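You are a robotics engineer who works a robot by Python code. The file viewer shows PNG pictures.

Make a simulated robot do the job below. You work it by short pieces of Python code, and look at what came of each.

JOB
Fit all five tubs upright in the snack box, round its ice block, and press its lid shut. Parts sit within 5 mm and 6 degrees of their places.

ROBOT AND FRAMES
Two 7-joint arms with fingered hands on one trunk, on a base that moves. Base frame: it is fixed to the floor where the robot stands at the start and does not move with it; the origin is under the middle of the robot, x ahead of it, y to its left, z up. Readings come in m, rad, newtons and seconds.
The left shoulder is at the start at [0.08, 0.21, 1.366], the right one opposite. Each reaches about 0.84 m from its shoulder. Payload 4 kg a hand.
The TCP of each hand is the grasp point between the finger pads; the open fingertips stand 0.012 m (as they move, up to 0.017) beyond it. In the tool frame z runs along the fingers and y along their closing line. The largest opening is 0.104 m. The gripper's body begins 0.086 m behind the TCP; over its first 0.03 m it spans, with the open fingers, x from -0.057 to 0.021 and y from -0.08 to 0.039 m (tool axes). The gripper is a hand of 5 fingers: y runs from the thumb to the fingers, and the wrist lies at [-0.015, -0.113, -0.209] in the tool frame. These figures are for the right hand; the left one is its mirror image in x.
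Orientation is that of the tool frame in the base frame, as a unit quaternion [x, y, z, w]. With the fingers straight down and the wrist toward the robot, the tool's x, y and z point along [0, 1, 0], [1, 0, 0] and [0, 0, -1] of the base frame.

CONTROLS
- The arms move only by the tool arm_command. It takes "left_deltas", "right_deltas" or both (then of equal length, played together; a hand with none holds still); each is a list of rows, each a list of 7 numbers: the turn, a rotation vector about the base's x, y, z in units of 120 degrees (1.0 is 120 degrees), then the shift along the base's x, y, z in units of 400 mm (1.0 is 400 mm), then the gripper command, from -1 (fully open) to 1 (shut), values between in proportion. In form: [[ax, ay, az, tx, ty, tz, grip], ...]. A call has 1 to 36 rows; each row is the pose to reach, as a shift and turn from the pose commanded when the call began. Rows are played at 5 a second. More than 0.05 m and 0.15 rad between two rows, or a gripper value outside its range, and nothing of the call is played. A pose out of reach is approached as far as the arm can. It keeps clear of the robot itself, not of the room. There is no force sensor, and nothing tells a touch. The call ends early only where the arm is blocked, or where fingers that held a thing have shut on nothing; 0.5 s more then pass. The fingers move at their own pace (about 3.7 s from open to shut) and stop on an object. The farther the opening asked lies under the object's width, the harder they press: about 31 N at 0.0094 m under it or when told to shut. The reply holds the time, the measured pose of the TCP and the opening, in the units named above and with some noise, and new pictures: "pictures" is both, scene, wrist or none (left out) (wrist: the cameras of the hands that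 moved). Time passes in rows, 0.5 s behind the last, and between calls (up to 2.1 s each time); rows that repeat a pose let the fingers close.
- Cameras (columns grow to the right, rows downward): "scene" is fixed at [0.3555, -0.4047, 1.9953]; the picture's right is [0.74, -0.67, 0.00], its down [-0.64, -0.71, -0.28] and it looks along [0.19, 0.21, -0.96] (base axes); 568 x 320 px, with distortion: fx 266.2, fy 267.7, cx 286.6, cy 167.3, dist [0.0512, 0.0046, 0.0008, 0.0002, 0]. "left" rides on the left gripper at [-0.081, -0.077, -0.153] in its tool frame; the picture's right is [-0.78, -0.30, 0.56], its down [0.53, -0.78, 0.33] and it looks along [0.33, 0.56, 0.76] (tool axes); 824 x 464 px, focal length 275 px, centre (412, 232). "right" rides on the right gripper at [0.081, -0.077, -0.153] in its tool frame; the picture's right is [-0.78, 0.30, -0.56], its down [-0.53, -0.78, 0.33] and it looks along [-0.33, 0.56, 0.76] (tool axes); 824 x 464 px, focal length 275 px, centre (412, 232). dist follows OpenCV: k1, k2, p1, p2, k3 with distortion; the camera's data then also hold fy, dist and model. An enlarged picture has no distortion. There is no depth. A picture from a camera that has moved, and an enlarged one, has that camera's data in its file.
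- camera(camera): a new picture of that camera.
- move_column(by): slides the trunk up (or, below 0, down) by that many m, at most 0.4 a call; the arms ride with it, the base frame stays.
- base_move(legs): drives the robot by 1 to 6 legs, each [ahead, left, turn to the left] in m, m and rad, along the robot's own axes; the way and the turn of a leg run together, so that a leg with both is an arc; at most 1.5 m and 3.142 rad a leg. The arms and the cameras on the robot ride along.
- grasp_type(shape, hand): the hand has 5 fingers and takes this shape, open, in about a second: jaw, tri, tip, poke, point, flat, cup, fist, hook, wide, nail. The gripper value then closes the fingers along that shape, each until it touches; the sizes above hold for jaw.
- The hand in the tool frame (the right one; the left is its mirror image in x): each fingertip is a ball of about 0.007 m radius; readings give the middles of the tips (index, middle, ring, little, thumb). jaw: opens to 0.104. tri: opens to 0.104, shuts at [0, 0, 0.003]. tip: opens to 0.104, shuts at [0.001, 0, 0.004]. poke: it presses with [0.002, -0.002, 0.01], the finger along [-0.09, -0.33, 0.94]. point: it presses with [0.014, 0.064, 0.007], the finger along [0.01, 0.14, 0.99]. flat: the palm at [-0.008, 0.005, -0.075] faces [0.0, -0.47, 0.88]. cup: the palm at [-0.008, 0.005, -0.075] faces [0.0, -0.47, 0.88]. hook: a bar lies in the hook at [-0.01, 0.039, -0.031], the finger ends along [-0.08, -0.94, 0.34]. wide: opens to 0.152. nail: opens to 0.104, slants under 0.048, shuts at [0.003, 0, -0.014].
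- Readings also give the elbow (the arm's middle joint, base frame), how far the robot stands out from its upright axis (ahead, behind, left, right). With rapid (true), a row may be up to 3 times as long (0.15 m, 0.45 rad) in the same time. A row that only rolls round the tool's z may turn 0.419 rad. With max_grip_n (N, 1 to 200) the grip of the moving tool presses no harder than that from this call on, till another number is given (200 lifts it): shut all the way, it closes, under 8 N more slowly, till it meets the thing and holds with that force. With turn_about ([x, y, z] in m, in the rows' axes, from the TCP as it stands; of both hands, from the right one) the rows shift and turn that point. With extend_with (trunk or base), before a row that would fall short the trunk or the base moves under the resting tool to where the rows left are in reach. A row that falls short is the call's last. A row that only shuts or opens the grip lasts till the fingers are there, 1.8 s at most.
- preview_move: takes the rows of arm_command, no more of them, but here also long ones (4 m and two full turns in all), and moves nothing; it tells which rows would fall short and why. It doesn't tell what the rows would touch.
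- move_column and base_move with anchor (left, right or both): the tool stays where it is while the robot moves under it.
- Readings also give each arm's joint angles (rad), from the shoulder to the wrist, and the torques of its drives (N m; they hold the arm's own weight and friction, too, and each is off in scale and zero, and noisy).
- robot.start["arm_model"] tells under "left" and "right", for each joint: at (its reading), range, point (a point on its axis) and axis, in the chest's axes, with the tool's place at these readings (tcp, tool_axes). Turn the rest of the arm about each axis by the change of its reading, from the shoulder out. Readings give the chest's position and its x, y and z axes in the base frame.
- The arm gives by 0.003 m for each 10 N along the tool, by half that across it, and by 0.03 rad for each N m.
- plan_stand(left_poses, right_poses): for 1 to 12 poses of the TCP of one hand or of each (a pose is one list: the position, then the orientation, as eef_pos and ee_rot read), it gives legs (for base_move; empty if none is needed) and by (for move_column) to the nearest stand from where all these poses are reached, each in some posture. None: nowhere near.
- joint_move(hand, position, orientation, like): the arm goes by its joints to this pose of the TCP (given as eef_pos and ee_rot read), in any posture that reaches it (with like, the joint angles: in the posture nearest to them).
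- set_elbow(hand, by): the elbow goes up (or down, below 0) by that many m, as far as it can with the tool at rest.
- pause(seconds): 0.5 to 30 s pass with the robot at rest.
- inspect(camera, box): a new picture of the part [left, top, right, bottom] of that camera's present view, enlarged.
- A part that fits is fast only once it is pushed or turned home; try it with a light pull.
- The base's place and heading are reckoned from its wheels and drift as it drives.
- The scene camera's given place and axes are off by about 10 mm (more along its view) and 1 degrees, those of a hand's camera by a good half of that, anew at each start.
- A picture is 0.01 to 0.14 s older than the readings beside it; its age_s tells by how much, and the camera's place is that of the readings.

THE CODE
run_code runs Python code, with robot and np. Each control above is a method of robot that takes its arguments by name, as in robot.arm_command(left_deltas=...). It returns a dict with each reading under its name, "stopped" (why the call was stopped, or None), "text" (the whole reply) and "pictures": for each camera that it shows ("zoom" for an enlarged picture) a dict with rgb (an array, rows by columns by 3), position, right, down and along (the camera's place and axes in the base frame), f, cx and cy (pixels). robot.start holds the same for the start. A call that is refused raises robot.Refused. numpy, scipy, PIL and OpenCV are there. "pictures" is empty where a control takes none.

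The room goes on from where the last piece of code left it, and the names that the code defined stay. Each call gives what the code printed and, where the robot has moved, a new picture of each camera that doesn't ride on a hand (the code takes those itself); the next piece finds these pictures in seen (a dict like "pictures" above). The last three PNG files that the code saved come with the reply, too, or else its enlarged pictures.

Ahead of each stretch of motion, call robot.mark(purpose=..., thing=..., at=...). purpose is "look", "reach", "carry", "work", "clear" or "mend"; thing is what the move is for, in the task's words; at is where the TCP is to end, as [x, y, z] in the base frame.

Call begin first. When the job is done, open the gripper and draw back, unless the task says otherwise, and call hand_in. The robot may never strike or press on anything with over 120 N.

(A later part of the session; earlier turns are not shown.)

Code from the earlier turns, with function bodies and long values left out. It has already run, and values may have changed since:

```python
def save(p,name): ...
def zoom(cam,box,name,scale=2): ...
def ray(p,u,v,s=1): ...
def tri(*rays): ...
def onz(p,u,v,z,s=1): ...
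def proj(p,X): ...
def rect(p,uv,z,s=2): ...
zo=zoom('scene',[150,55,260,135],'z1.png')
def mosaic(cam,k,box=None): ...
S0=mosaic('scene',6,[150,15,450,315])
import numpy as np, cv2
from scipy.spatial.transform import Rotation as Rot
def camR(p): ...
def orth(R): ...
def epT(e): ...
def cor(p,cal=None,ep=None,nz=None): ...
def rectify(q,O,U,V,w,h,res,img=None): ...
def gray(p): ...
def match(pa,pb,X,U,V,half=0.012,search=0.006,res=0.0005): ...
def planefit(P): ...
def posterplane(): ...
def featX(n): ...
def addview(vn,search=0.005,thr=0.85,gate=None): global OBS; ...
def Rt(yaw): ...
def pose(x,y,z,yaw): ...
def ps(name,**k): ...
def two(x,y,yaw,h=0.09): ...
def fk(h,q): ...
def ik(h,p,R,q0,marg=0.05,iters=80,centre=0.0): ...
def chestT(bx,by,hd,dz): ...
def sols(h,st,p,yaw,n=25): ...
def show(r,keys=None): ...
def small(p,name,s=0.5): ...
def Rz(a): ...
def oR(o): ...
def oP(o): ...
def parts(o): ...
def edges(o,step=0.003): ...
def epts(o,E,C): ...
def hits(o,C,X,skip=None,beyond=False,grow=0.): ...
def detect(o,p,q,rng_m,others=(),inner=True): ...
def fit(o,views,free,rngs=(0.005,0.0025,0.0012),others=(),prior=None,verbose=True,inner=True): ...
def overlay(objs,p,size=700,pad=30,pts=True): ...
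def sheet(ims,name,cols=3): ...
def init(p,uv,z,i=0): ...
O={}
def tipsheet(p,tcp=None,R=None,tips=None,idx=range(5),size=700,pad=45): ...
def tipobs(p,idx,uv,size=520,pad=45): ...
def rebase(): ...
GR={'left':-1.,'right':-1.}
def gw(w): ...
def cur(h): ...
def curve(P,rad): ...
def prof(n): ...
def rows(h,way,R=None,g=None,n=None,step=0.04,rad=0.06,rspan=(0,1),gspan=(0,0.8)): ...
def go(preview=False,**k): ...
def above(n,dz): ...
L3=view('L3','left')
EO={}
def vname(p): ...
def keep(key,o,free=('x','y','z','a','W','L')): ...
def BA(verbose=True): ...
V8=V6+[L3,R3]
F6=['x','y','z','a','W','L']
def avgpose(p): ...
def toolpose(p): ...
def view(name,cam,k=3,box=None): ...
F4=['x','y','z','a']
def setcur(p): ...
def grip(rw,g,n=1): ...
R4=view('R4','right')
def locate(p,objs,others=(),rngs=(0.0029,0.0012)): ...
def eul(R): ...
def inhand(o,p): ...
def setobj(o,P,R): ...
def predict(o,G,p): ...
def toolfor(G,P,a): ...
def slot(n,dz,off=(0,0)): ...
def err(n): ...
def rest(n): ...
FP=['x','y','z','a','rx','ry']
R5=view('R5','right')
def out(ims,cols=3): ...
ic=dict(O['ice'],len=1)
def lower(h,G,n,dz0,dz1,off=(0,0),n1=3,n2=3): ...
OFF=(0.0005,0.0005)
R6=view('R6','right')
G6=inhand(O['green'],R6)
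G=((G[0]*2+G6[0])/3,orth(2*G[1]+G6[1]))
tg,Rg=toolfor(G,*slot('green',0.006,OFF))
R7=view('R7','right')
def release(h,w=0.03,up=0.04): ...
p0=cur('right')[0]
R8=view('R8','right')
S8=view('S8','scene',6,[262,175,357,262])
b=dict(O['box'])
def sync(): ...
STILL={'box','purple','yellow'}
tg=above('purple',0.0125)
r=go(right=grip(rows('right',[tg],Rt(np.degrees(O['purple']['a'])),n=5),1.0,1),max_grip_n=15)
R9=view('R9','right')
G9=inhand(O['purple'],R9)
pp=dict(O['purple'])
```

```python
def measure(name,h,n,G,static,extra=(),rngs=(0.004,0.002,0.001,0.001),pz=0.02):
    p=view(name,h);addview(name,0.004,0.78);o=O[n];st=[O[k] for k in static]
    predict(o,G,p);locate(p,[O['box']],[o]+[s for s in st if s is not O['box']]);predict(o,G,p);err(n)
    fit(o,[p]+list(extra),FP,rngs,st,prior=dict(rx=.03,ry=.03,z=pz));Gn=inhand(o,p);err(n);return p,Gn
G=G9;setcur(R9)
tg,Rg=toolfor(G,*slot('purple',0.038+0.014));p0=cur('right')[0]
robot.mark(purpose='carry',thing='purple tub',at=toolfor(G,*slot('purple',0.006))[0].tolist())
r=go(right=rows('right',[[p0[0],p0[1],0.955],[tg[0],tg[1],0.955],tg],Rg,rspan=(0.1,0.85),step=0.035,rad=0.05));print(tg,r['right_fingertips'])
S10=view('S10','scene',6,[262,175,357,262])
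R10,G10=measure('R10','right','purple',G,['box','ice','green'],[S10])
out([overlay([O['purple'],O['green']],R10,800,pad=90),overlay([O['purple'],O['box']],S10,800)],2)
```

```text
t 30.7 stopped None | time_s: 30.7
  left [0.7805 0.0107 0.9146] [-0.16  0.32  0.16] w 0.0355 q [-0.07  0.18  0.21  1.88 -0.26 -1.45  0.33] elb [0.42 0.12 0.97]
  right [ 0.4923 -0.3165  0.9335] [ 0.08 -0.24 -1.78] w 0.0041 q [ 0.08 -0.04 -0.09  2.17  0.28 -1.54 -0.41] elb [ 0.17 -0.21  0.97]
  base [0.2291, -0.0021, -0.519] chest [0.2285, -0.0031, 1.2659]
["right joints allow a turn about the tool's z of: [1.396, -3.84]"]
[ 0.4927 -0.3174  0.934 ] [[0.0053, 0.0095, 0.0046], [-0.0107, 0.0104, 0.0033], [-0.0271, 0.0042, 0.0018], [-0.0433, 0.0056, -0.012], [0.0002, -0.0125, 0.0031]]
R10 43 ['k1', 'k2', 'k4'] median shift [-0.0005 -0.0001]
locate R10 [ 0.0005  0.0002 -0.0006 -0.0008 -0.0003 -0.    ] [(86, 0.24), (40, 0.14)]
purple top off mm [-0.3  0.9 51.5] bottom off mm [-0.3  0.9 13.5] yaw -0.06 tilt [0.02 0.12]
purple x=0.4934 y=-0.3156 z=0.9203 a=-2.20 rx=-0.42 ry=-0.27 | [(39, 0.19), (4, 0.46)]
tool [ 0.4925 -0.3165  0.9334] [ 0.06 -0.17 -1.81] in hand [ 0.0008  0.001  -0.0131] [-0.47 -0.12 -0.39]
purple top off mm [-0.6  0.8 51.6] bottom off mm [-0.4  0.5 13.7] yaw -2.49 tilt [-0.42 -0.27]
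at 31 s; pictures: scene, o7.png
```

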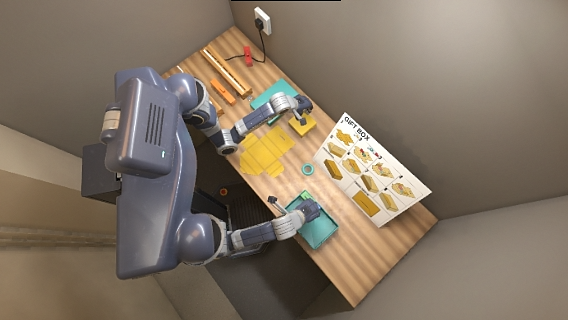

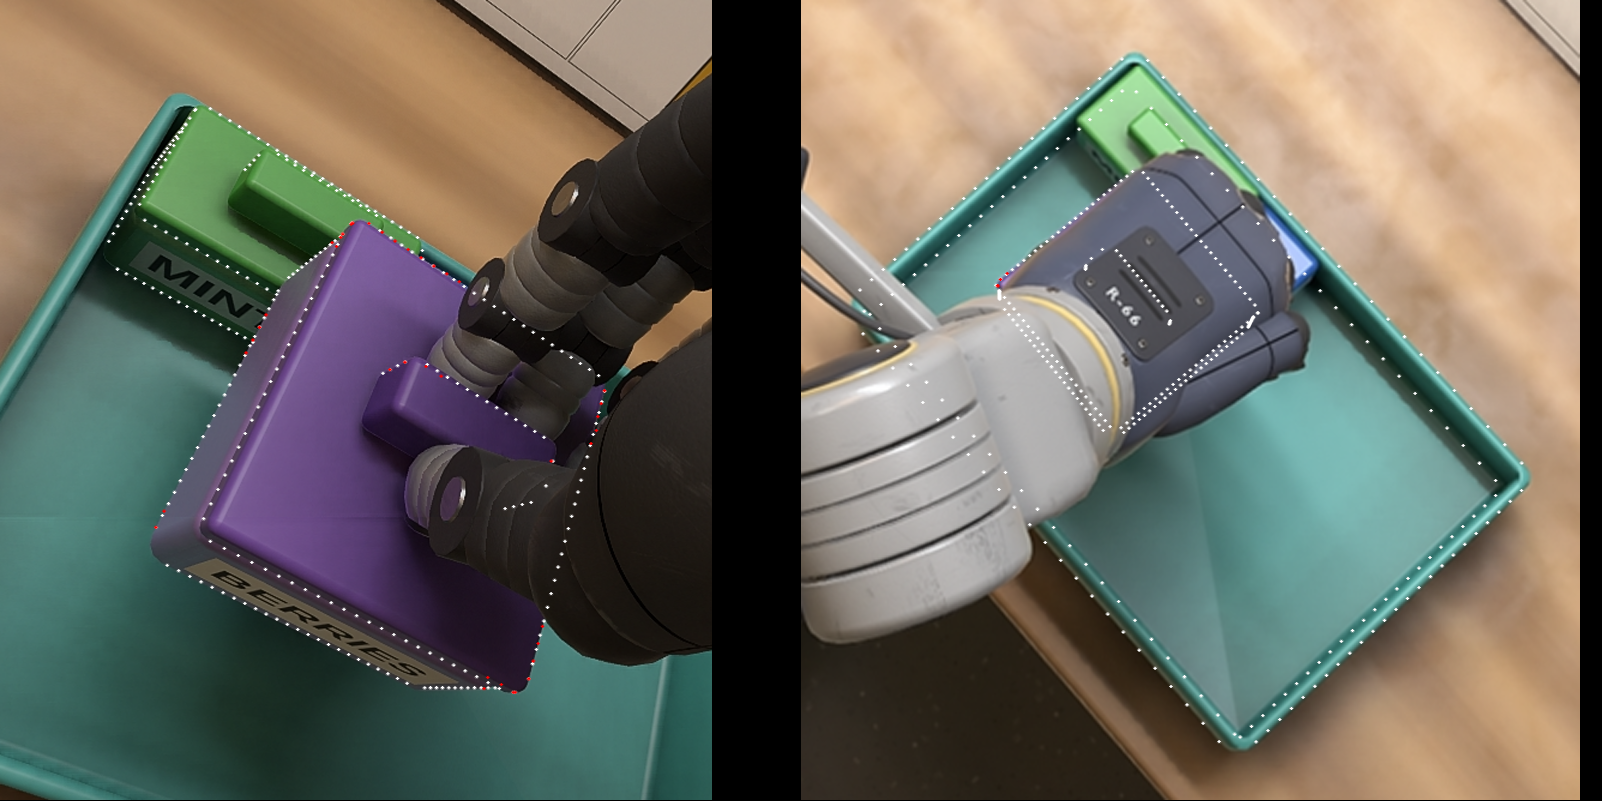

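```python
src=open('lib4.py').read()
src=src.replace("sat[2:-22]*sat[6:-18]*(sat[22:-2] if not own[i] else 0))","(((sat[2:-22]&sat[6:-18]&sat[22:-2])|((hsv[22:-2,1]>0.3)&(hsv[22:-2,2]>0.12))) if not own[i] else 0))")
open('lib4.py','w').write(src);exec(src)
fit(O['purple'],[R10,S10],FP,(0.0012,0.001,0.001),[O['box']],prior=dict(rx=.03,ry=.03));G10=inhand(O['purple'],R10);err('purple')
gg=dict(O['green']);fit(gg,[R10,S10,S8],F4,(0.0012,0.001),[O['box'],O['ice'],O['purple']]);O['green']=gg;err('green')
out([overlay([O['purple']],R10,800,pad=40)],1)
```

```text
purple x=0.4934 y=-0.3155 z=0.9204 a=-2.51 rx=-0.36 ry=0.39 | [(79, 0.13), (12, 0.39)]
tool [ 0.4925 -0.3165  0.9334] [ 0.06 -0.17 -1.81] in hand [ 0.0009  0.001  -0.013 ] [-0.44  0.54 -0.7 ]
purple top off mm [-0.5  0.9 51.7] bottom off mm [-0.8  0.6 13.7] yaw -2.8 tilt [-0.36  0.39]
green x=0.5451 y=-0.2831 z=0.8758 a=0.57 | [(69, 0.38), (50, 0.44), (58, 0.42)]
green top off mm [ 0.4 -1.   7.2] bottom off mm [  0.4  -1.  -30.8] yaw 0.27 tilt [0. 0.]
at 31 s; pictures: o8.png
```

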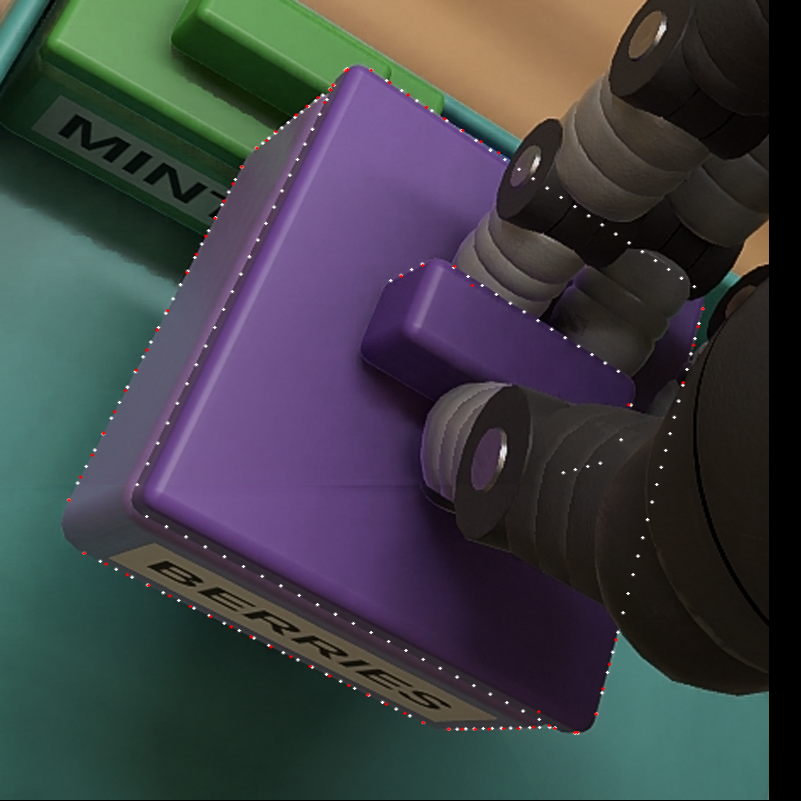

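```python
G=G10;setcur(R10)
r=go(right=lower('right',G,'purple',0.046,0.011,(-0.0012,0),n1=2,n2=5));print(r['right_fingertips'])
S11=view('S11','scene',6,[262,175,357,262])
R11,G11=measure('R11','right','purple',G,['box','ice','green'],[S11],rngs=(0.002,0.001,0.001))
out([overlay([O['purple'],O['green']],R11,800,pad=90)],1)
```

```text
target [ 0.4917 -0.3175  0.8927] [ 0.43 -0.55  0.99]
t 32.6 stopped None | time_s: 32.6
  left [0.7805 0.0106 0.9145] [-0.16  0.32  0.16] w 0.0355 q [-0.07  0.18  0.21  1.88 -0.26 -1.45  0.33] elb [0.42 0.12 0.97]
  right [ 0.4926 -0.3177  0.8933] [ 0.48 -0.49  1.05] w 0.004 q [ 0.1  -0.12 -0.06  2.08  0.34 -1.4  -0.54] elb [ 0.15 -0.19  0.97]
  base [0.2291, -0.0021, -0.519] chest [0.2286, -0.0031, 1.2659]
["right joints allow a turn about the tool's z of: [1.571, -3.665]"]
[[0.0053, 0.0095, 0.0046], [-0.0107, 0.0104, 0.0033], [-0.0271, 0.0042, 0.0018], [-0.0433, 0.0056, -0.012], [0.0002, -0.0125, 0.0031]]
R11 36 ['k1', 'k2'] median shift [-0.      0.0003]
locate R11 [-0.0002  0.0003 -0.0005 -0.0003 -0.0007  0.0002] [(72, 0.25), (19, 0.12)]
purple top off mm [-1.3 -0.4 10.6] bottom off mm [ -1.4  -0.4 -27.4] yaw 0.04 tilt [0.05 0.15]
purple x=0.4928 y=-0.3171 z=0.8790 a=-1.20 rx=0.03 ry=0.28 | [(82, 0.16), (27, 0.09)]
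tool [ 0.4917 -0.3179  0.8923] [ 0.49 -0.4   1.03] in hand [ 0.001   0.0007 -0.0133] [-0.49  0.66 -2.23]
purple top off mm [-1.2 -0.7 10.4] bottom off mm [ -1.3  -0.7 -27.6] yaw -1.49 tilt [0.03 0.28]
at 33 s; pictures: scene, o9.png
```

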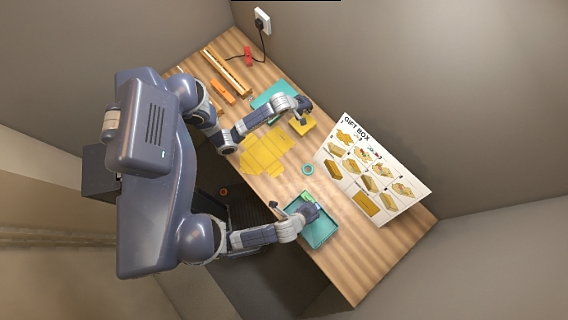

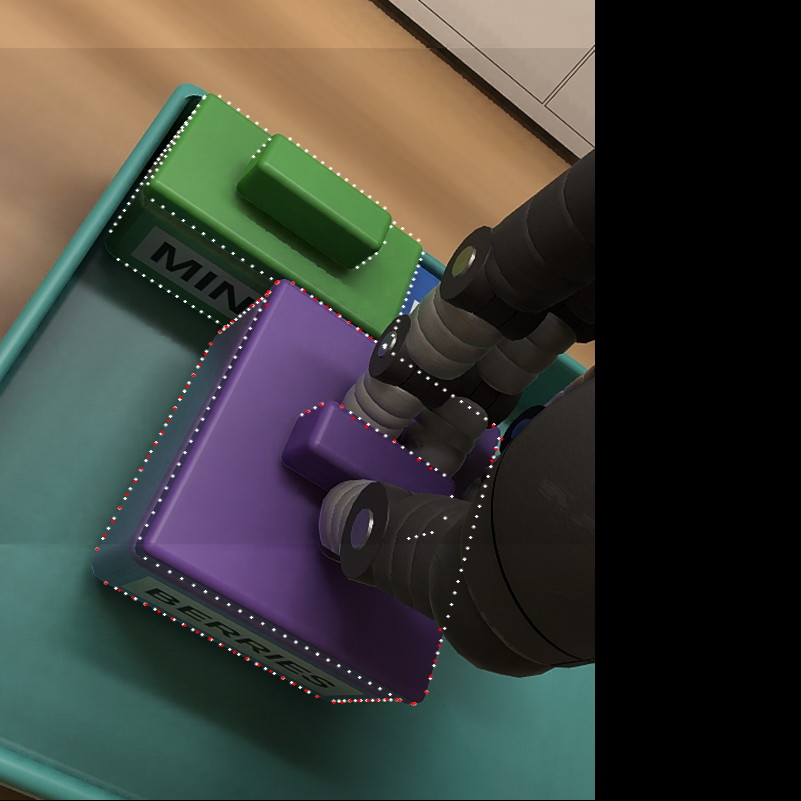

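```python
G=G11;setcur(R11);tg,Rg=toolfor(G,*slot('purple',0.0066,(0.0003,0.0001)))
r=go(right=rows('right',[tg],Rg,n=3));print(tg,r['right_fingertips'])
S12=view('S12','scene',6,[262,175,357,262])
R12,G12=measure('R12','right','purple',G,['box','ice','green'],[S12],rngs=(0.002,0.001,0.001))
```

```text
t 33.5 stopped None | time_s: 33.5
  left [0.7805 0.0107 0.9146] [-0.16  0.32  0.16] w 0.0355 q [-0.07  0.18  0.21  1.88 -0.26 -1.45  0.33] elb [0.42 0.12 0.97]
  right [ 0.4933 -0.3161  0.8903] [ 0.48 -0.33  2.43] w 0.004 q [ 0.1  -0.12 -0.06  2.06  0.36 -1.4  -0.56] elb [ 0.15 -0.19  0.97]
  base [0.2291, -0.0021, -0.519] chest [0.2285, -0.003, 1.2659]
["right joints allow a turn about the tool's z of: [1.745, -3.665]"]
[ 0.4931 -0.3171  0.8885] [[0.0053, 0.0095, 0.0046], [-0.0107, 0.0104, 0.0033], [-0.0271, 0.0042, 0.0018], [-0.0433, 0.0056, -0.012], [0.0002, -0.0125, 0.0031]]
R12 39 ['k1', 'k2'] median shift [-0.0007  0.0004]
locate R12 [ 0.0001  0.0006 -0.0005 -0.001  -0.0002  0.0001] [(78, 0.23), (18, 0.15)]
purple top off mm [-0.4  0.2  7.8] bottom off mm [ -0.6   0.2 -30.2] yaw -0.1 tilt [-0.    0.31]
purple x=0.4935 y=-0.3162 z=0.8764 a=0.38 rx=-0.04 ry=0.16 | [(81, 0.21), (28, 0.08)]
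tool [ 0.4925 -0.3171  0.8897] [ 0.47 -0.37  2.42] in hand [ 0.001   0.0007 -0.0133] [-0.52  0.51 -2.04]
purple top off mm [-0.5  0.1  7.8] bottom off mm [ -0.6   0.1 -30.2] yaw 0.09 tilt [-0.04  0.16]
at 34 s; pictures: scene, 265_zoom.png, 266_zoom.png, 267_zoom.png
```

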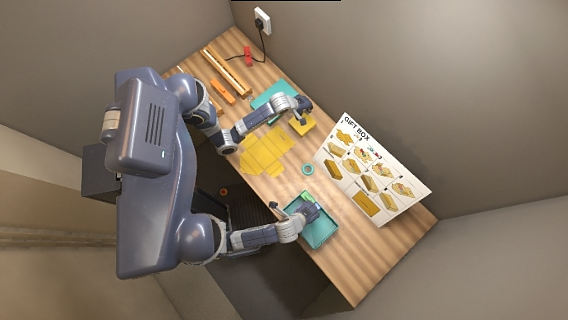

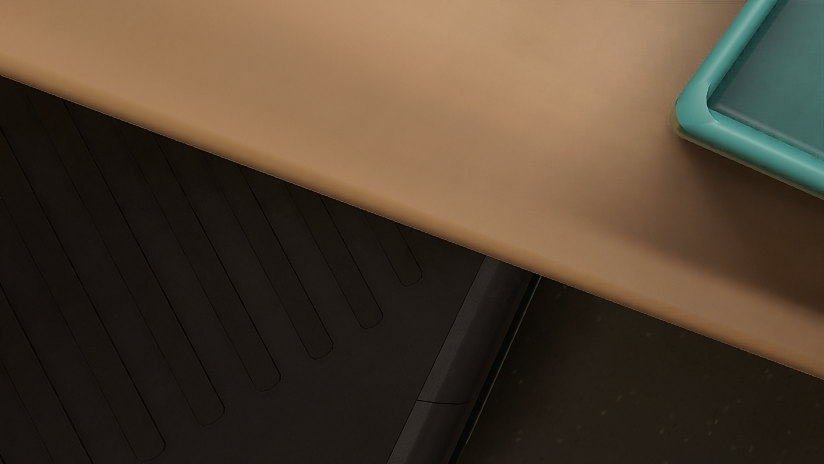

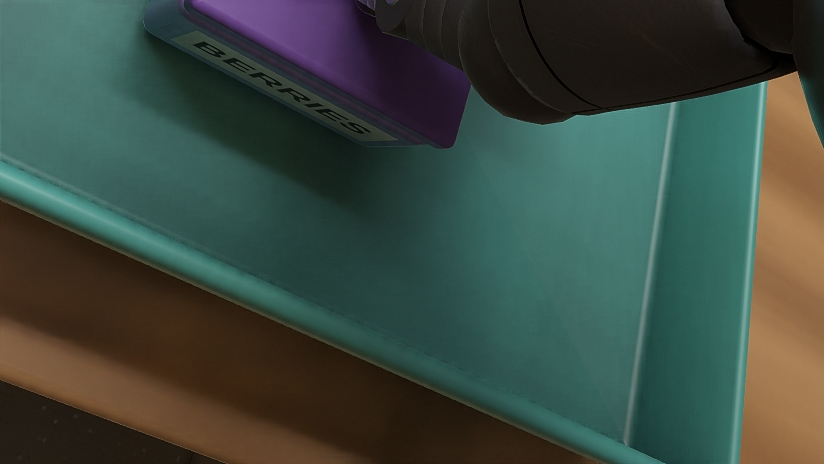

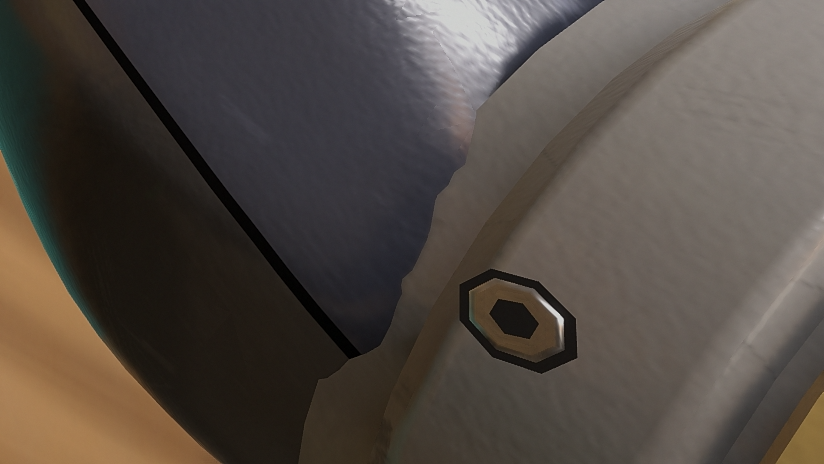

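```python
park=np.array([0.385,-0.59,0.97]);Rp=Rot.from_euler('y',-20,degrees=True).as_matrix()@Rt(0)
robot.mark(purpose='clear',thing='purple tub',at=park.tolist())
p0=cur('right')[0];a=np.zeros((1,7));a[0,6]=gw(0.034);GR['right']=gw(0.034)
rr=np.vstack([a,rows('right',[p0+[0,0,0.065],park],Rp,rspan=(0.2,1),rad=0.035)])
go(True,right=rr)
r=go(right=rr)
R13=view('R13','right');addview('R13',0.004,0.78);S13=view('S13','scene',6,[262,175,357,262])
locate(R13,[O['box']],[O['green'],O['purple']])
O['purple'].update(rx=0,ry=0);fit(O['purple'],[S13,R13],F4,(0.002,0.001),[O['box'],O['ice'],O['green']]);err('purple')
b=dict(O['box']);fit(b,[S13],['x','y','a'],(0.002,0.001),[O['green']],inner=False)
out([overlay([O['green'],O['purple'],O['box']],S13,800),overlay([O['purple'],O['box']],R13,800,pad=150)],2)
```

```text
every row is in reach
right fingertips at the last pose, as now bent (base frame): [[0.395, -0.586, 0.968], [0.395, -0.602, 0.969], [0.388, -0.618, 0.97], [0.386, -0.634, 0.983], [0.374, -0.591, 0.962]]
t 37.9 stopped None | time_s: 37.9
  left [0.7801 0.0101 0.9147] [-0.08  0.24  0.16] w 0.0355 q [-0.07  0.18  0.21  1.88 -0.26 -1.45  0.33] elb [0.42 0.12 0.97]
  right [ 0.384  -0.5906  0.9692] [ -0.4  -20.36   0.4 ] w 0.0348 q [ 0.72  0.48  0.41  1.53  0.87 -1.88 -1.29] elb [ 0.24 -0.34  0.99]
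  base [0.2291, -0.0021, -0.519] chest [0.2294, -0.0026, 1.2661]
["right joints allow a turn about the tool's z of: [4.887, -2.269]"]
R13 34 ['ice'] median shift [-0.0007  0.0008]
locate R13 [-0.0001  0.0007  0.0001 -0.0008  0.0003  0.0003] [(68, 0.19), (20, 0.27)]
purple x=0.4931 y=-0.3166 z=0.8746 a=-0.21 | [(113, 0.26), (94, 0.16)]
purple top off mm [-0.9 -0.2  6. ] bottom off mm [ -0.9  -0.2 -32. ] yaw -0.5 tilt [0. 0.]
box x=0.4943 y=-0.3504 a=0.29 | [(72, 0.03)]
at 38 s; pictures: scene, o10.png
```

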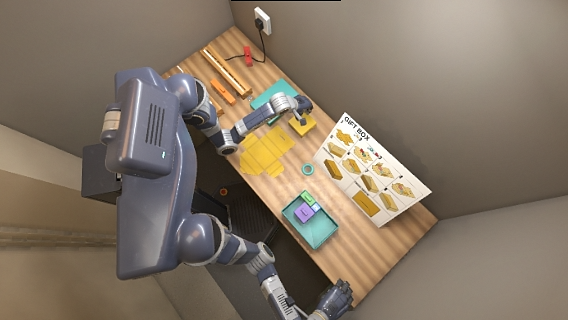

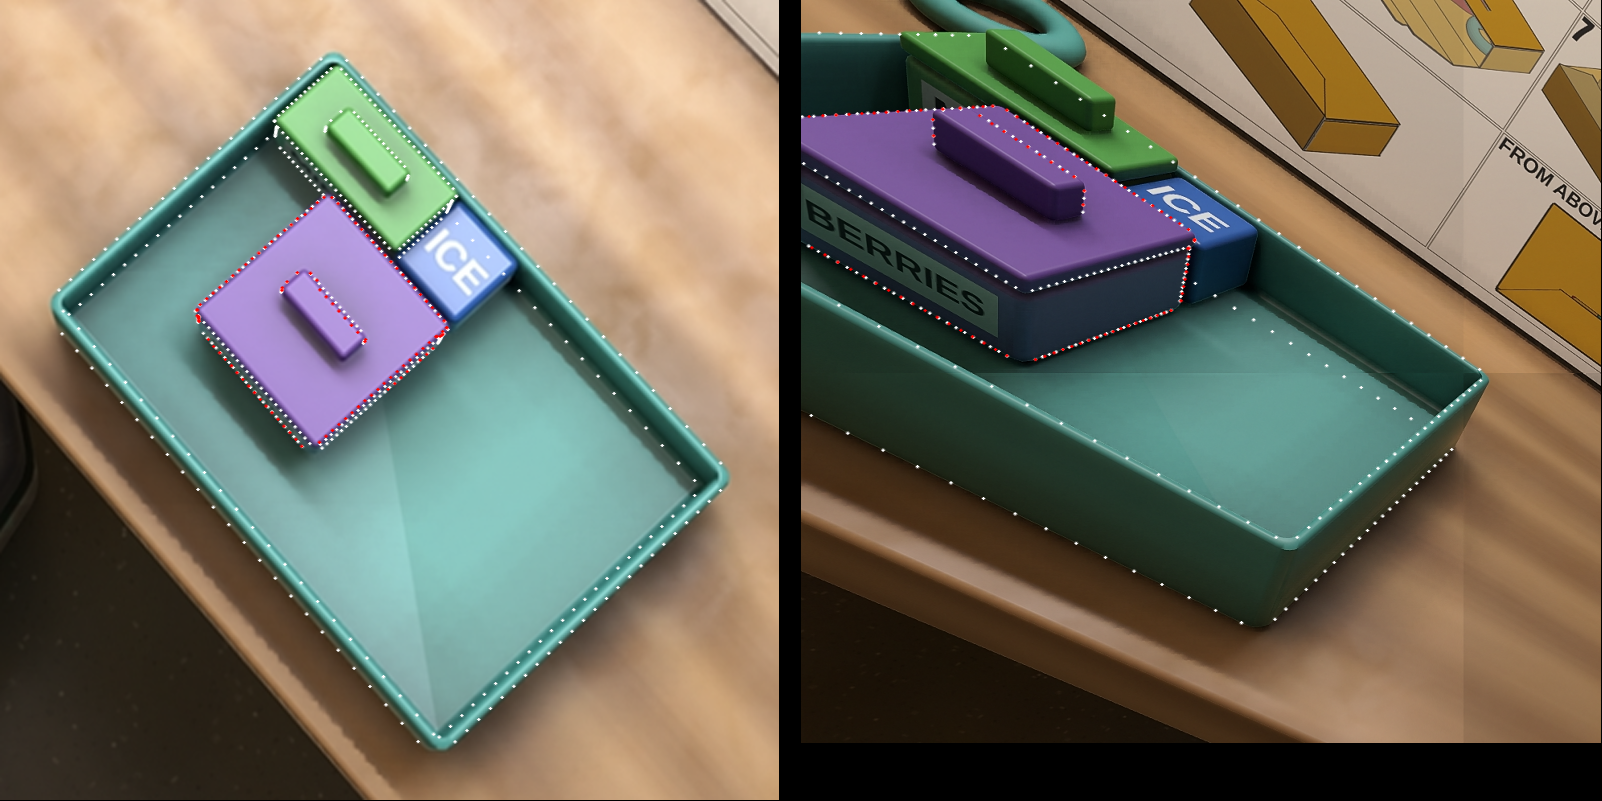

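```python
setcur(L3);tg=above('yellow',0.0122)
robot.mark(purpose='reach',thing='yellow tub',at=tg.tolist())
r=go(left=grip(rows('left',[tg],Rt(np.degrees(O['yellow']['a'])),n=5),1.0,1),max_grip_n=18);print(tg,r['left_fingertips'])
L14=view('L14','left');addview('L14',0.004,0.78);locate(L14,[]);STILL.discard('yellow')
fit(O['yellow'],[L14],['x','y','a'],(0.004,0.002,0.001));G14=inhand(O['yellow'],L14)
pp=dict(O['yellow']);fit(pp,[L14],FP,(0.0012,0.001),prior=dict(rx=.03,ry=.03));inhand(pp,L14)
out([overlay([pp],L14,800,pad=60)],1)
```

```text
t 41.1 stopped None | time_s: 41.1
  left [0.7779 0.0095 0.8707] [ 0.24 -0.24  0.16] w 0.0069 q [-0.08  0.09  0.2   1.8  -0.27 -1.29  0.4 ] elb [0.41 0.13 0.96]
  right [ 0.3835 -0.5907  0.9692] [ -0.4  -20.36   0.4 ] w 0.0348 q [ 0.72  0.48  0.41  1.53  0.87 -1.88 -1.29] elb [ 0.24 -0.34  0.99]
  base [0.2291, -0.0021, -0.519] chest [0.2279, -0.0036, 1.2653]
["left joints allow a turn about the tool's z of: [3.84, -2.967]"]
[0.7793 0.0109 0.8689] [[-0.0063, 0.0098, 0.004], [0.0107, 0.0096, 0.0035], [0.0267, 0.0044, 0.0005], [0.0434, 0.0076, -0.0121], [0.0, -0.0115, 0.0031]]
L14 1 ['k0'] median shift [0.0005 0.0002]
locate L14 [ 0.0005  0.     -0.0002 -0.0001  0.0003 -0.0001] [(2, 0.04)]
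yellow x=0.7787 y=0.0100 a=0.35 | [(97, 0.21)]
tool [0.7775 0.0088 0.8699] [ 0.23 -0.19  0.13] in hand [ 0.0011  0.0012 -0.0131] [-0.23  0.19  0.22]
yellow x=0.7786 y=0.0101 z=0.8571 a=0.33 rx=-0.27 ry=0.01 | [(96, 0.09)]
tool [0.7775 0.0088 0.8699] [ 0.23 -0.19  0.13] in hand [ 0.0011  0.0012 -0.0128] [-0.5   0.21  0.2 ]
at 41 s; pictures: scene, o11.png
```

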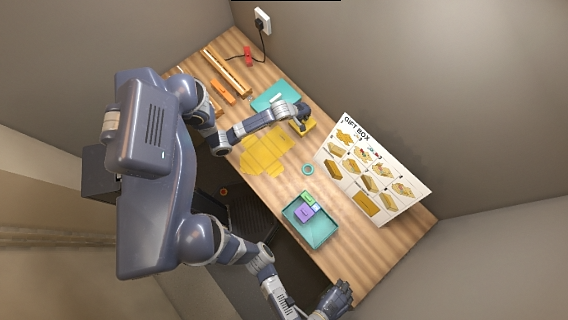

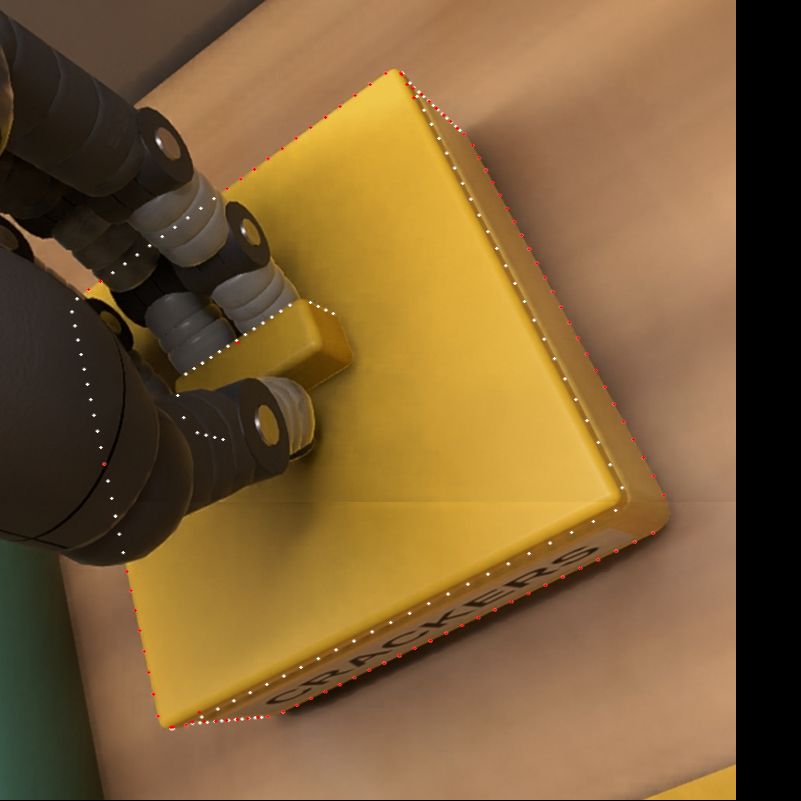

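```python
G=G14;setcur(L14);OFF=(0.0005,-0.0008)
tg,Rg=toolfor(G,*slot('yellow',0.038+0.017,OFF));p0=cur('left')[0]
rl=rows('left',[[p0[0],p0[1],0.94],[0.60,-0.10,0.965],[tg[0],tg[1],0.965],tg],Rg,rspan=(0.1,0.85),step=0.04,rad=0.06)
print(len(rl));go(True,left=rl)
```

```text
18
every row is in reach
left fingertips at the last pose, as now bent (base frame): [[0.521, -0.407, 0.931], [0.521, -0.39, 0.932], [0.516, -0.374, 0.936], [0.518, -0.358, 0.948], [0.5, -0.401, 0.933]]
at 41 s; pictures: scene
```

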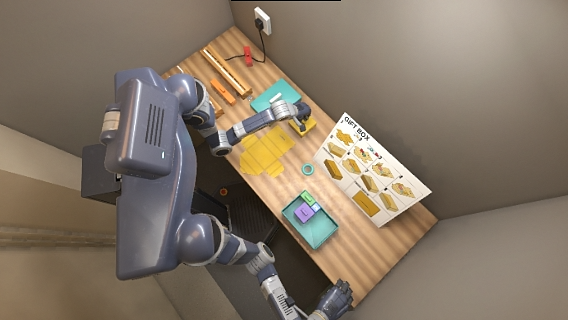

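```python
robot.mark(purpose='carry',thing='yellow tub',at=toolfor(G,*slot('yellow',0.006))[0].tolist())
r=go(left=rl);print(tg,r['left_fingertips'])
def side(k,occ):
    R=view('R%d'%k,'right',3,[0,0,549,309]);addview('R%d'%k,0.004,0.78);locate(R,[O['box']],[O[a] for a in occ])
    return R,view('S%d'%k,'scene',6,[262,175,357,262])
R15,S15=side(15,['green','purple'])
L15,G15=measure('L15','left','yellow',G,['box','ice','green','purple'],[S15,R15])
out([overlay([O['yellow'],O['box']],p,640,pad=40) for p in(L15,R15,S15)],3)
```

```text
t 45.9 stopped None | time_s: 45.9
  left [ 0.5115 -0.4006  0.9345] [-0.   -0.16  0.4 ] w 0.0068 q [-0.98  0.96 -0.21  0.79 -0.49 -1.75  1.54] elb [ 0.42 -0.09  1.08]
  right [ 0.3838 -0.5909  0.969 ] [ -0.4  -20.36   0.4 ] w 0.0348 q [ 0.72  0.48  0.41  1.53  0.87 -1.88 -1.29] elb [ 0.24 -0.34  0.99]
  base [0.2291, -0.0021, -0.519] chest [0.2283, -0.0048, 1.2651]
["left joints allow a turn about the tool's z of: [2.967, -0.524]"]
[ 0.5107 -0.4033  0.9368] [[-0.0063, 0.0098, 0.004], [0.0107, 0.0102, 0.0032], [0.0267, 0.0044, 0.0005], [0.0434, 0.0076, -0.0121], [0.0004, -0.011, 0.0035]]
R15 29 [] median shift [-0.0007  0.0009]
locate R15 [ 0.      0.0006  0.0002 -0.0009 -0.0002  0.0005] [(58, 0.18), (5, 0.27)]
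L15 38 ['k1'] median shift [-0.0009  0.0001]
locate L15 [ 0.0007 -0.0005 -0.0005 -0.0001  0.0001 -0.0006] [(74, 0.28), (43, 0.11)]
yellow top off mm [ 1.4  0.9 53.2] bottom off mm [ 1.4  0.8 15.2] yaw 0.34 tilt [-0.18  0.01]
yellow x=0.5127 y=-0.4008 z=0.9221 a=1.21 rx=-0.12 ry=1.01 | [(88, 0.27), (39, 0.04), (96, 0.21)]
tool [ 0.5116 -0.4015  0.9349] [ 0.06 -0.18  0.4 ] in hand [ 0.001   0.0007 -0.0129] [-0.15  1.19  0.8 ]
yellow top off mm [ 1.3  0.4 53.4] bottom off mm [ 0.7  0.4 15.4] yaw 0.91 tilt [-0.12  1.01]
at 46 s; pictures: scene, o12.png
```

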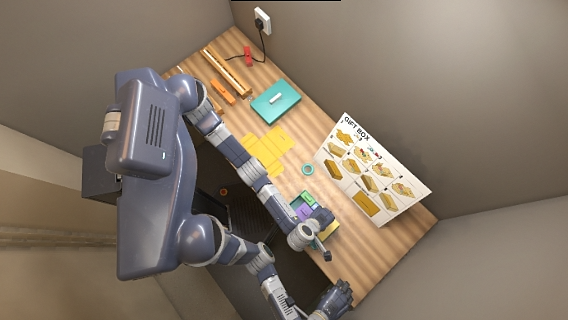

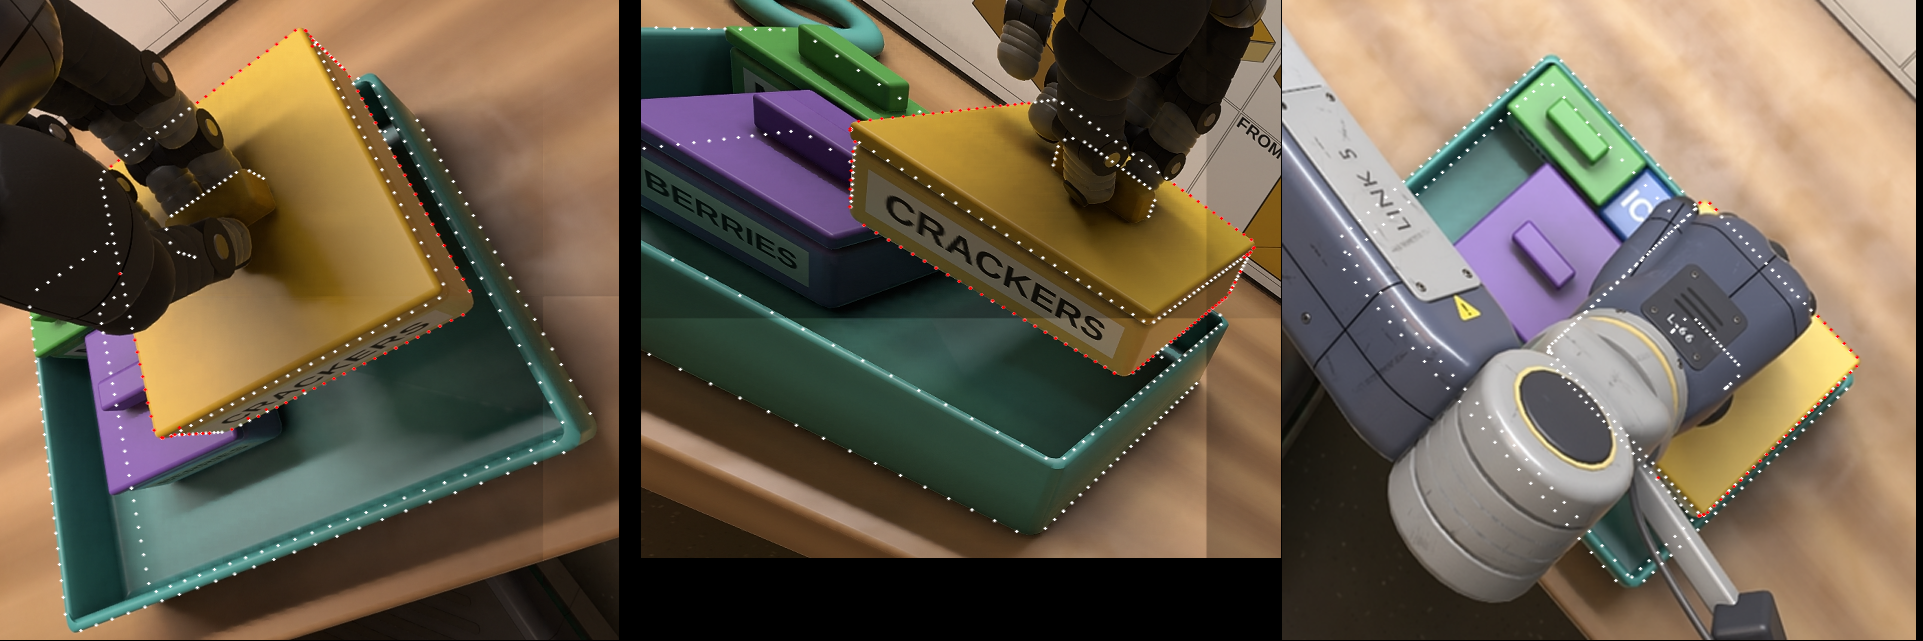

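```python
G=G15;setcur(L15);OFF=(0.0001,-0.0004)
r=go(left=lower('left',G,'yellow',0.048,0.033,OFF,n1=2,n2=3));print(r['left_fingertips'],r['left_joint torques'])
R16,S16=side(16,['green','purple'])
L16,G16=measure('L16','left','yellow',G,['box','ice','green','purple'],[S16,R16],rngs=(0.002,0.001,0.001))
out([overlay([O['yellow']],p,600,pad=60) for p in(L16,R16)],2)
```

```text
target [ 0.5101 -0.4024  0.9145] [ 0.17 -1.19 -0.51]
t 47.4 stopped None | time_s: 47.4
  left [ 0.511  -0.4007  0.9147] [ 0.17 -1.13 -0.49] w 0.0068 q [-0.98  0.93 -0.22  0.76 -0.5  -1.7   1.56] elb [ 0.42 -0.09  1.07]
  right [ 0.3837 -0.5909  0.969 ] [ -0.4  -20.36   0.4 ] w 0.0348 q [ 0.72  0.48  0.41  1.53  0.87 -1.88 -1.29] elb [ 0.24 -0.34  0.99]
  base [0.2291, -0.0021, -0.519] chest [0.2282, -0.0048, 1.265]
["left joints allow a turn about the tool's z of: [2.967, -0.524]"]
[[-0.0063, 0.0098, 0.004], [0.0107, 0.0102, 0.0032], [0.0267, 0.0044, 0.0005], [0.0434, 0.0076, -0.0121], [0.0004, -0.011, 0.0035]] [0.21, 15.83, -0.36, 4.81, -1.03, 0.16, -0.14]
R16 30 [] median shift [-0.0008  0.0009]
locate R16 [-0.0001  0.0005  0.0003 -0.0009  0.      0.0006] [(60, 0.16), (5, 0.14)]
L16 38 [] median shift [-0.0007  0.0005]
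locate L16 [ 0.0008  0.0002 -0.0004  0.0002  0.0002  0.0001] [(74, 0.22), (19, 0.16)]
yellow top off mm [-0.2  0.6 32.9] bottom off mm [-0.2  0.6 -5.1] yaw -0.08 tilt [-0.03  0.  ]
yellow x=0.5111 y=-0.4006 z=0.9017 a=0.37 rx=-0.15 ry=-0.17 | [(87, 0.46), (40, 0.16), (106, 0.27)]
tool [ 0.5099 -0.4014  0.9144] [ 0.14 -1.19 -0.59] in hand [ 0.001   0.0008 -0.0128] [-0.27  1.02  0.96]
yellow top off mm [-0.3  0.7 33. ] bottom off mm [-0.2  0.6 -5. ] yaw 0.07 tilt [-0.15 -0.17]
at 47 s; pictures: scene, o13.png
```

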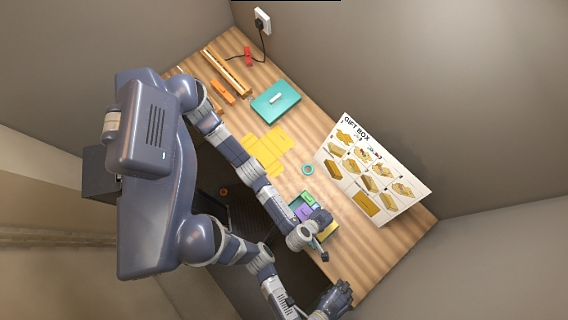

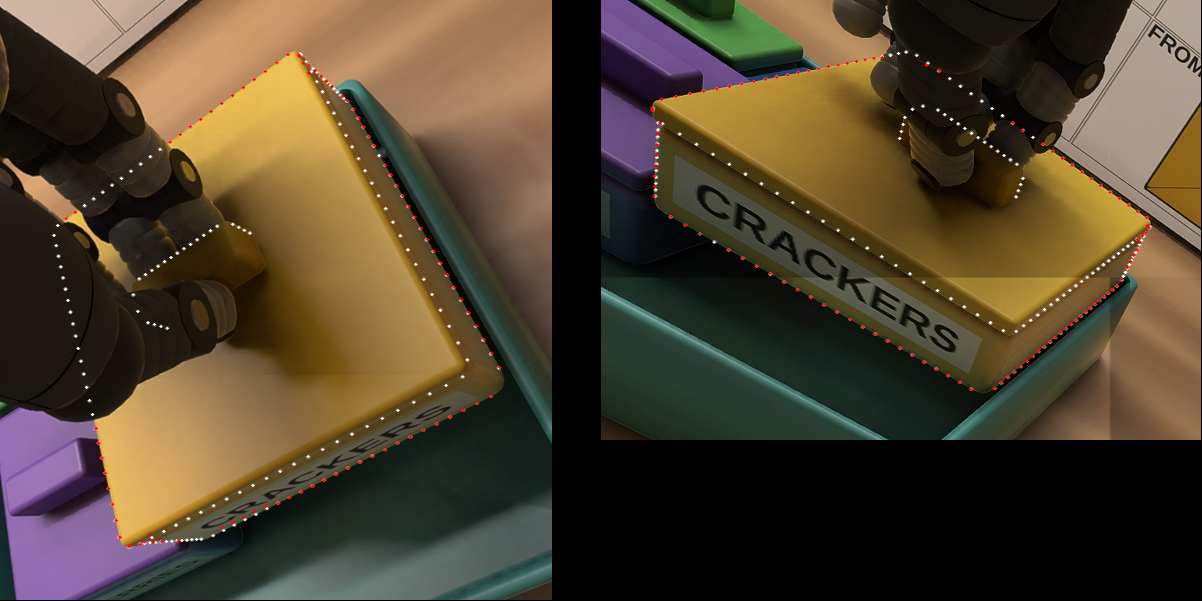

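```python
G=G16;setcur(L16);tg,Rg=toolfor(G,*slot('yellow',0.0055,(0.0008,-0.0006)))
r=go(left=rows('left',[tg],Rg,n=5));print(tg,r['left_fingertips'],r['left_joint torques'])
R17,S17=side(17,['green','purple','yellow'])
L17,G17=measure('L17','left','yellow',G,['box','ice','green','purple'],[S17,R17],rngs=(0.002,0.001,0.001))
out([overlay([O['yellow']],p,600,pad=60) for p in(L17,R17)],2)
```

```text
t 48.7 stopped None | time_s: 48.7
  left [ 0.5106 -0.4026  0.888 ] [ 0.25 -1.05 -0.49] w 0.0068 q [-0.99  0.92 -0.22  0.68 -0.49 -1.63  1.61] elb [ 0.42 -0.09  1.07]
  right [ 0.3835 -0.5906  0.9693] [ -0.4  -20.36   0.4 ] w 0.0348 q [ 0.72  0.48  0.41  1.53  0.87 -1.88 -1.29] elb [ 0.24 -0.34  0.99]
  base [0.2291, -0.0021, -0.519] chest [0.2278, -0.0043, 1.2651]
["left joints allow a turn about the tool's z of: [2.793, -0.349]"]
[ 0.511  -0.4027  0.8869] [[-0.0063, 0.0098, 0.004], [0.0107, 0.0102, 0.0032], [0.0267, 0.0044, 0.0005], [0.0434, 0.0076, -0.0121], [0.0004, -0.0116, 0.0031]] [1.02, 15.56, -0.05, 4.8, -1.14, 0.35, -0.05]
R17 25 ['ice'] median shift [0.0001 0.0012]
locate R17 [-0.0004  0.0003  0.0003 -0.0009 -0.0012  0.0001] [(50, 0.1), (4, 0.16)]
L17 36 [] median shift [-0.0011 -0.0002]
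locate L17 [ 0.0008 -0.0004 -0.0001  0.0012 -0.0005 -0.0001] [(70, 0.32), (16, 0.19)]
yellow top off mm [ 1.2 -1.6  6.3] bottom off mm [  1.3  -1.6 -31.7] yaw 0.06 tilt [-0.05 -0.09]
yellow x=0.5125 y=-0.4026 z=0.8749 a=0.34 rx=0.02 ry=0.07 | [(35, 0.2), (39, 0.25), (70, 0.09)]
tool [ 0.5114 -0.4037  0.8877] [ 0.25 -1.11 -0.61] in hand [ 0.0008  0.001  -0.0129] [-0.21  1.18  0.95]
yellow top off mm [ 1.1 -1.4  6.2] bottom off mm [  1.   -1.4 -31.8] yaw 0.05 tilt [0.02 0.07]
at 49 s; pictures: scene, o14.png
```

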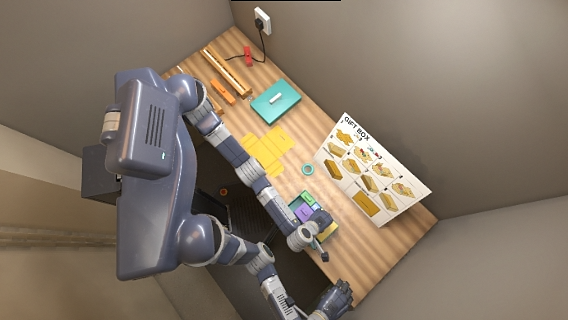

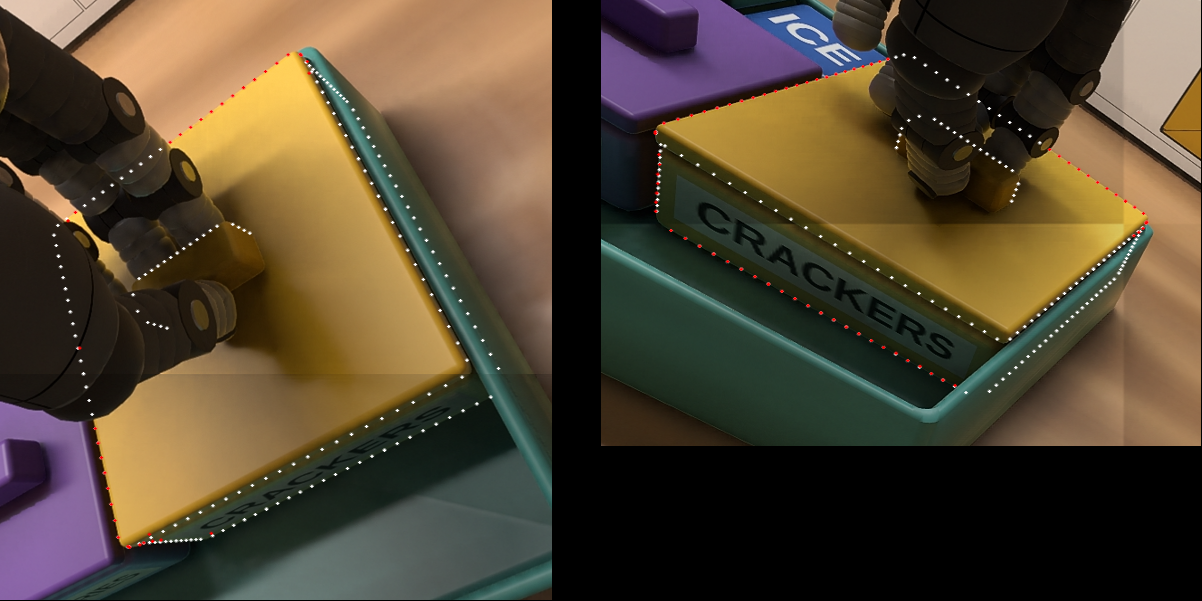

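```python
zt=EO['yellow0'][0]['z']-0.038
for n in('orange','red'): O[n]['z']=zt+0.038;fit(O[n],[S0],['x','y','a'],(0.002,0.001))
q=cor(zo)
print('rack base',onz(q,562,577,zt,2),onz(q,717,463,zt,2))
for z in (0.86,0.87,0.88): print(z,onz(q,697,421,z,2),onz(q,619,483,z,2),'card foot',onz(q,647,435,z,2))
for z in (0.92,0.93,0.94): print(z,onz(q,618,385,z,2),onz(q,578,338,z,2))
print('lamp',onz(q,872,355,zt,2),onz(q,945,298,zt,2),[onz(q,859,320,z,2) for z in(0.86,0.87)],'switch',onz(q,825,308,zt+.025,2))
p0=cur('left')[0];tg=above('orange',0.10);g_=GR['left'];GR['left']=gw(0.032);a=np.zeros((1,7));a[0,6]=GR['left']
rl=np.vstack([a,rows('left',[p0+[0,0,0.06],[0.66,0.0,0.96],[0.64,0.28,0.965],tg],Rt(np.degrees(O['orange']['a'])),rspan=(0.1,0.9),rad=0.15,step=0.047)]);GR['left']=g_
print(len(rl),(rl[:6,3:6]*.4));go(True,left=rl)
```

```text
orange x=0.5959 y=0.4070 a=1.11 | [(97, 0.09)]
red x=0.8260 y=0.4916 a=-30.07 | [(121, 0.24)]
rack base [0.4104 0.3226 0.8187] [0.5301 0.3216 0.8187]
0.86 [0.5321 0.3278 0.86  ] [0.4711 0.3255 0.86  ] card foot [0.5034 0.3406 0.86  ]
0.87 [0.5305 0.3215 0.87  ] [0.4701 0.3192 0.87  ] card foot [0.5021 0.3341 0.87  ]
0.88 [0.5289 0.3151 0.88  ] [0.469  0.3129 0.88  ] card foot [0.5007 0.3277 0.88  ]
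0.92 [0.5023 0.3398 0.92  ] [0.5033 0.381  0.92  ]
0.93 [0.5009 0.333  0.93  ] [0.5019 0.3739 0.93  ]
0.94 [0.4995 0.3262 0.94  ] [0.5005 0.3667 0.94  ]
lamp [0.6511 0.3171 0.8187] [0.7122 0.3184 0.8187] [array([0.65  , 0.3171, 0.86  ]), array([0.6474, 0.3108, 0.87  ])] switch [0.6436 0.3484 0.8437]
23 [[0.     0.     0.    ]
 [0.     0.     0.0077]
 [0.0013 0.0034 0.03  ]
 [0.0124 0.0333 0.0499]
 [0.028  0.0755 0.0592]
 [0.0439 0.1184 0.0632]]
every row is in reach
left fingertips at the last pose, as now bent (base frame): [[0.606, 0.401, 0.952], [0.606, 0.418, 0.953], [0.601, 0.434, 0.956], [0.602, 0.45, 0.968], [0.584, 0.406, 0.953]]
at 49 s; pictures: scene
```

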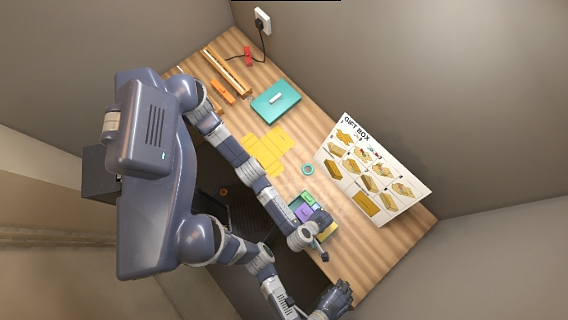

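```python
p0=cur('left')[0]
robot.mark(purpose='clear',thing='yellow tub',at=(p0+[0,0,0.04]).tolist())
r=go(left=release('left',0.032))
robot.mark(purpose='reach',thing='orange tub',at=above('orange',0.0122).tolist())
tg=above('orange',0.09)
rl=rows('left',[[0.70,0.02,0.955],[0.68,0.27,0.96],tg],Rt(np.degrees(O['orange']['a'])),rad=0.15,step=0.047)
t=robot.preview_move(left_deltas=rl.tolist())['text'];print(t)
if t.startswith('every row'):
    r=go(left=rl);print(tg)
    L18=view('L18','left');addview('L18',0.006,0.78);small(L18,'a.png')
```

```text
t 50.7 stopped None | time_s: 50.7
  left [ 0.5127 -0.4047  0.9265] [ 0.33 -1.13 -0.65] w 0.0319 q [-0.98  0.96 -0.22  0.76 -0.5  -1.72  1.54] elb [ 0.42 -0.09  1.08]
  right [ 0.3837 -0.591   0.969 ] [ -0.4  -20.36   0.4 ] w 0.0348 q [ 0.72  0.48  0.41  1.53  0.87 -1.88 -1.29] elb [ 0.24 -0.34  0.99]
  base [0.2291, -0.0021, -0.519] chest [0.2281, -0.0048, 1.265]
["left joints allow a turn about the tool's z of: [2.967, -0.349]"]
every row is in reach
left fingertips at the last pose, as now bent (base frame): [[0.617, 0.403, 0.944], [0.617, 0.42, 0.945], [0.617, 0.436, 0.948], [0.619, 0.452, 0.96], [0.57, 0.408, 0.945]]
t 56.2 stopped None | time_s: 56.2
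  left [0.5929 0.4065 0.9474] [ 0.24 -0.08  1.13] w 0.0314 q [ 1.08  0.36  0.88  1.93  0.4  -2.01 -1.21] elb [0.49 0.18 0.98]
  right [ 0.3857 -0.5901  0.9702] [ -0.4  -20.36   0.4 ] w 0.0348 q [ 0.72  0.48  0.41  1.53  0.87 -1.87 -1.29] elb [ 0.24 -0.34  0.99]
  base [0.2291, -0.0021, -0.519] chest [0.2277, -0.0012, 1.2665]
["left joints allow a turn about the tool's z of: [0.0, -4.712]"]
[0.5959 0.407  0.9467]
L18 0 [] median shift None
at 56 s; pictures: scene, a.png
```

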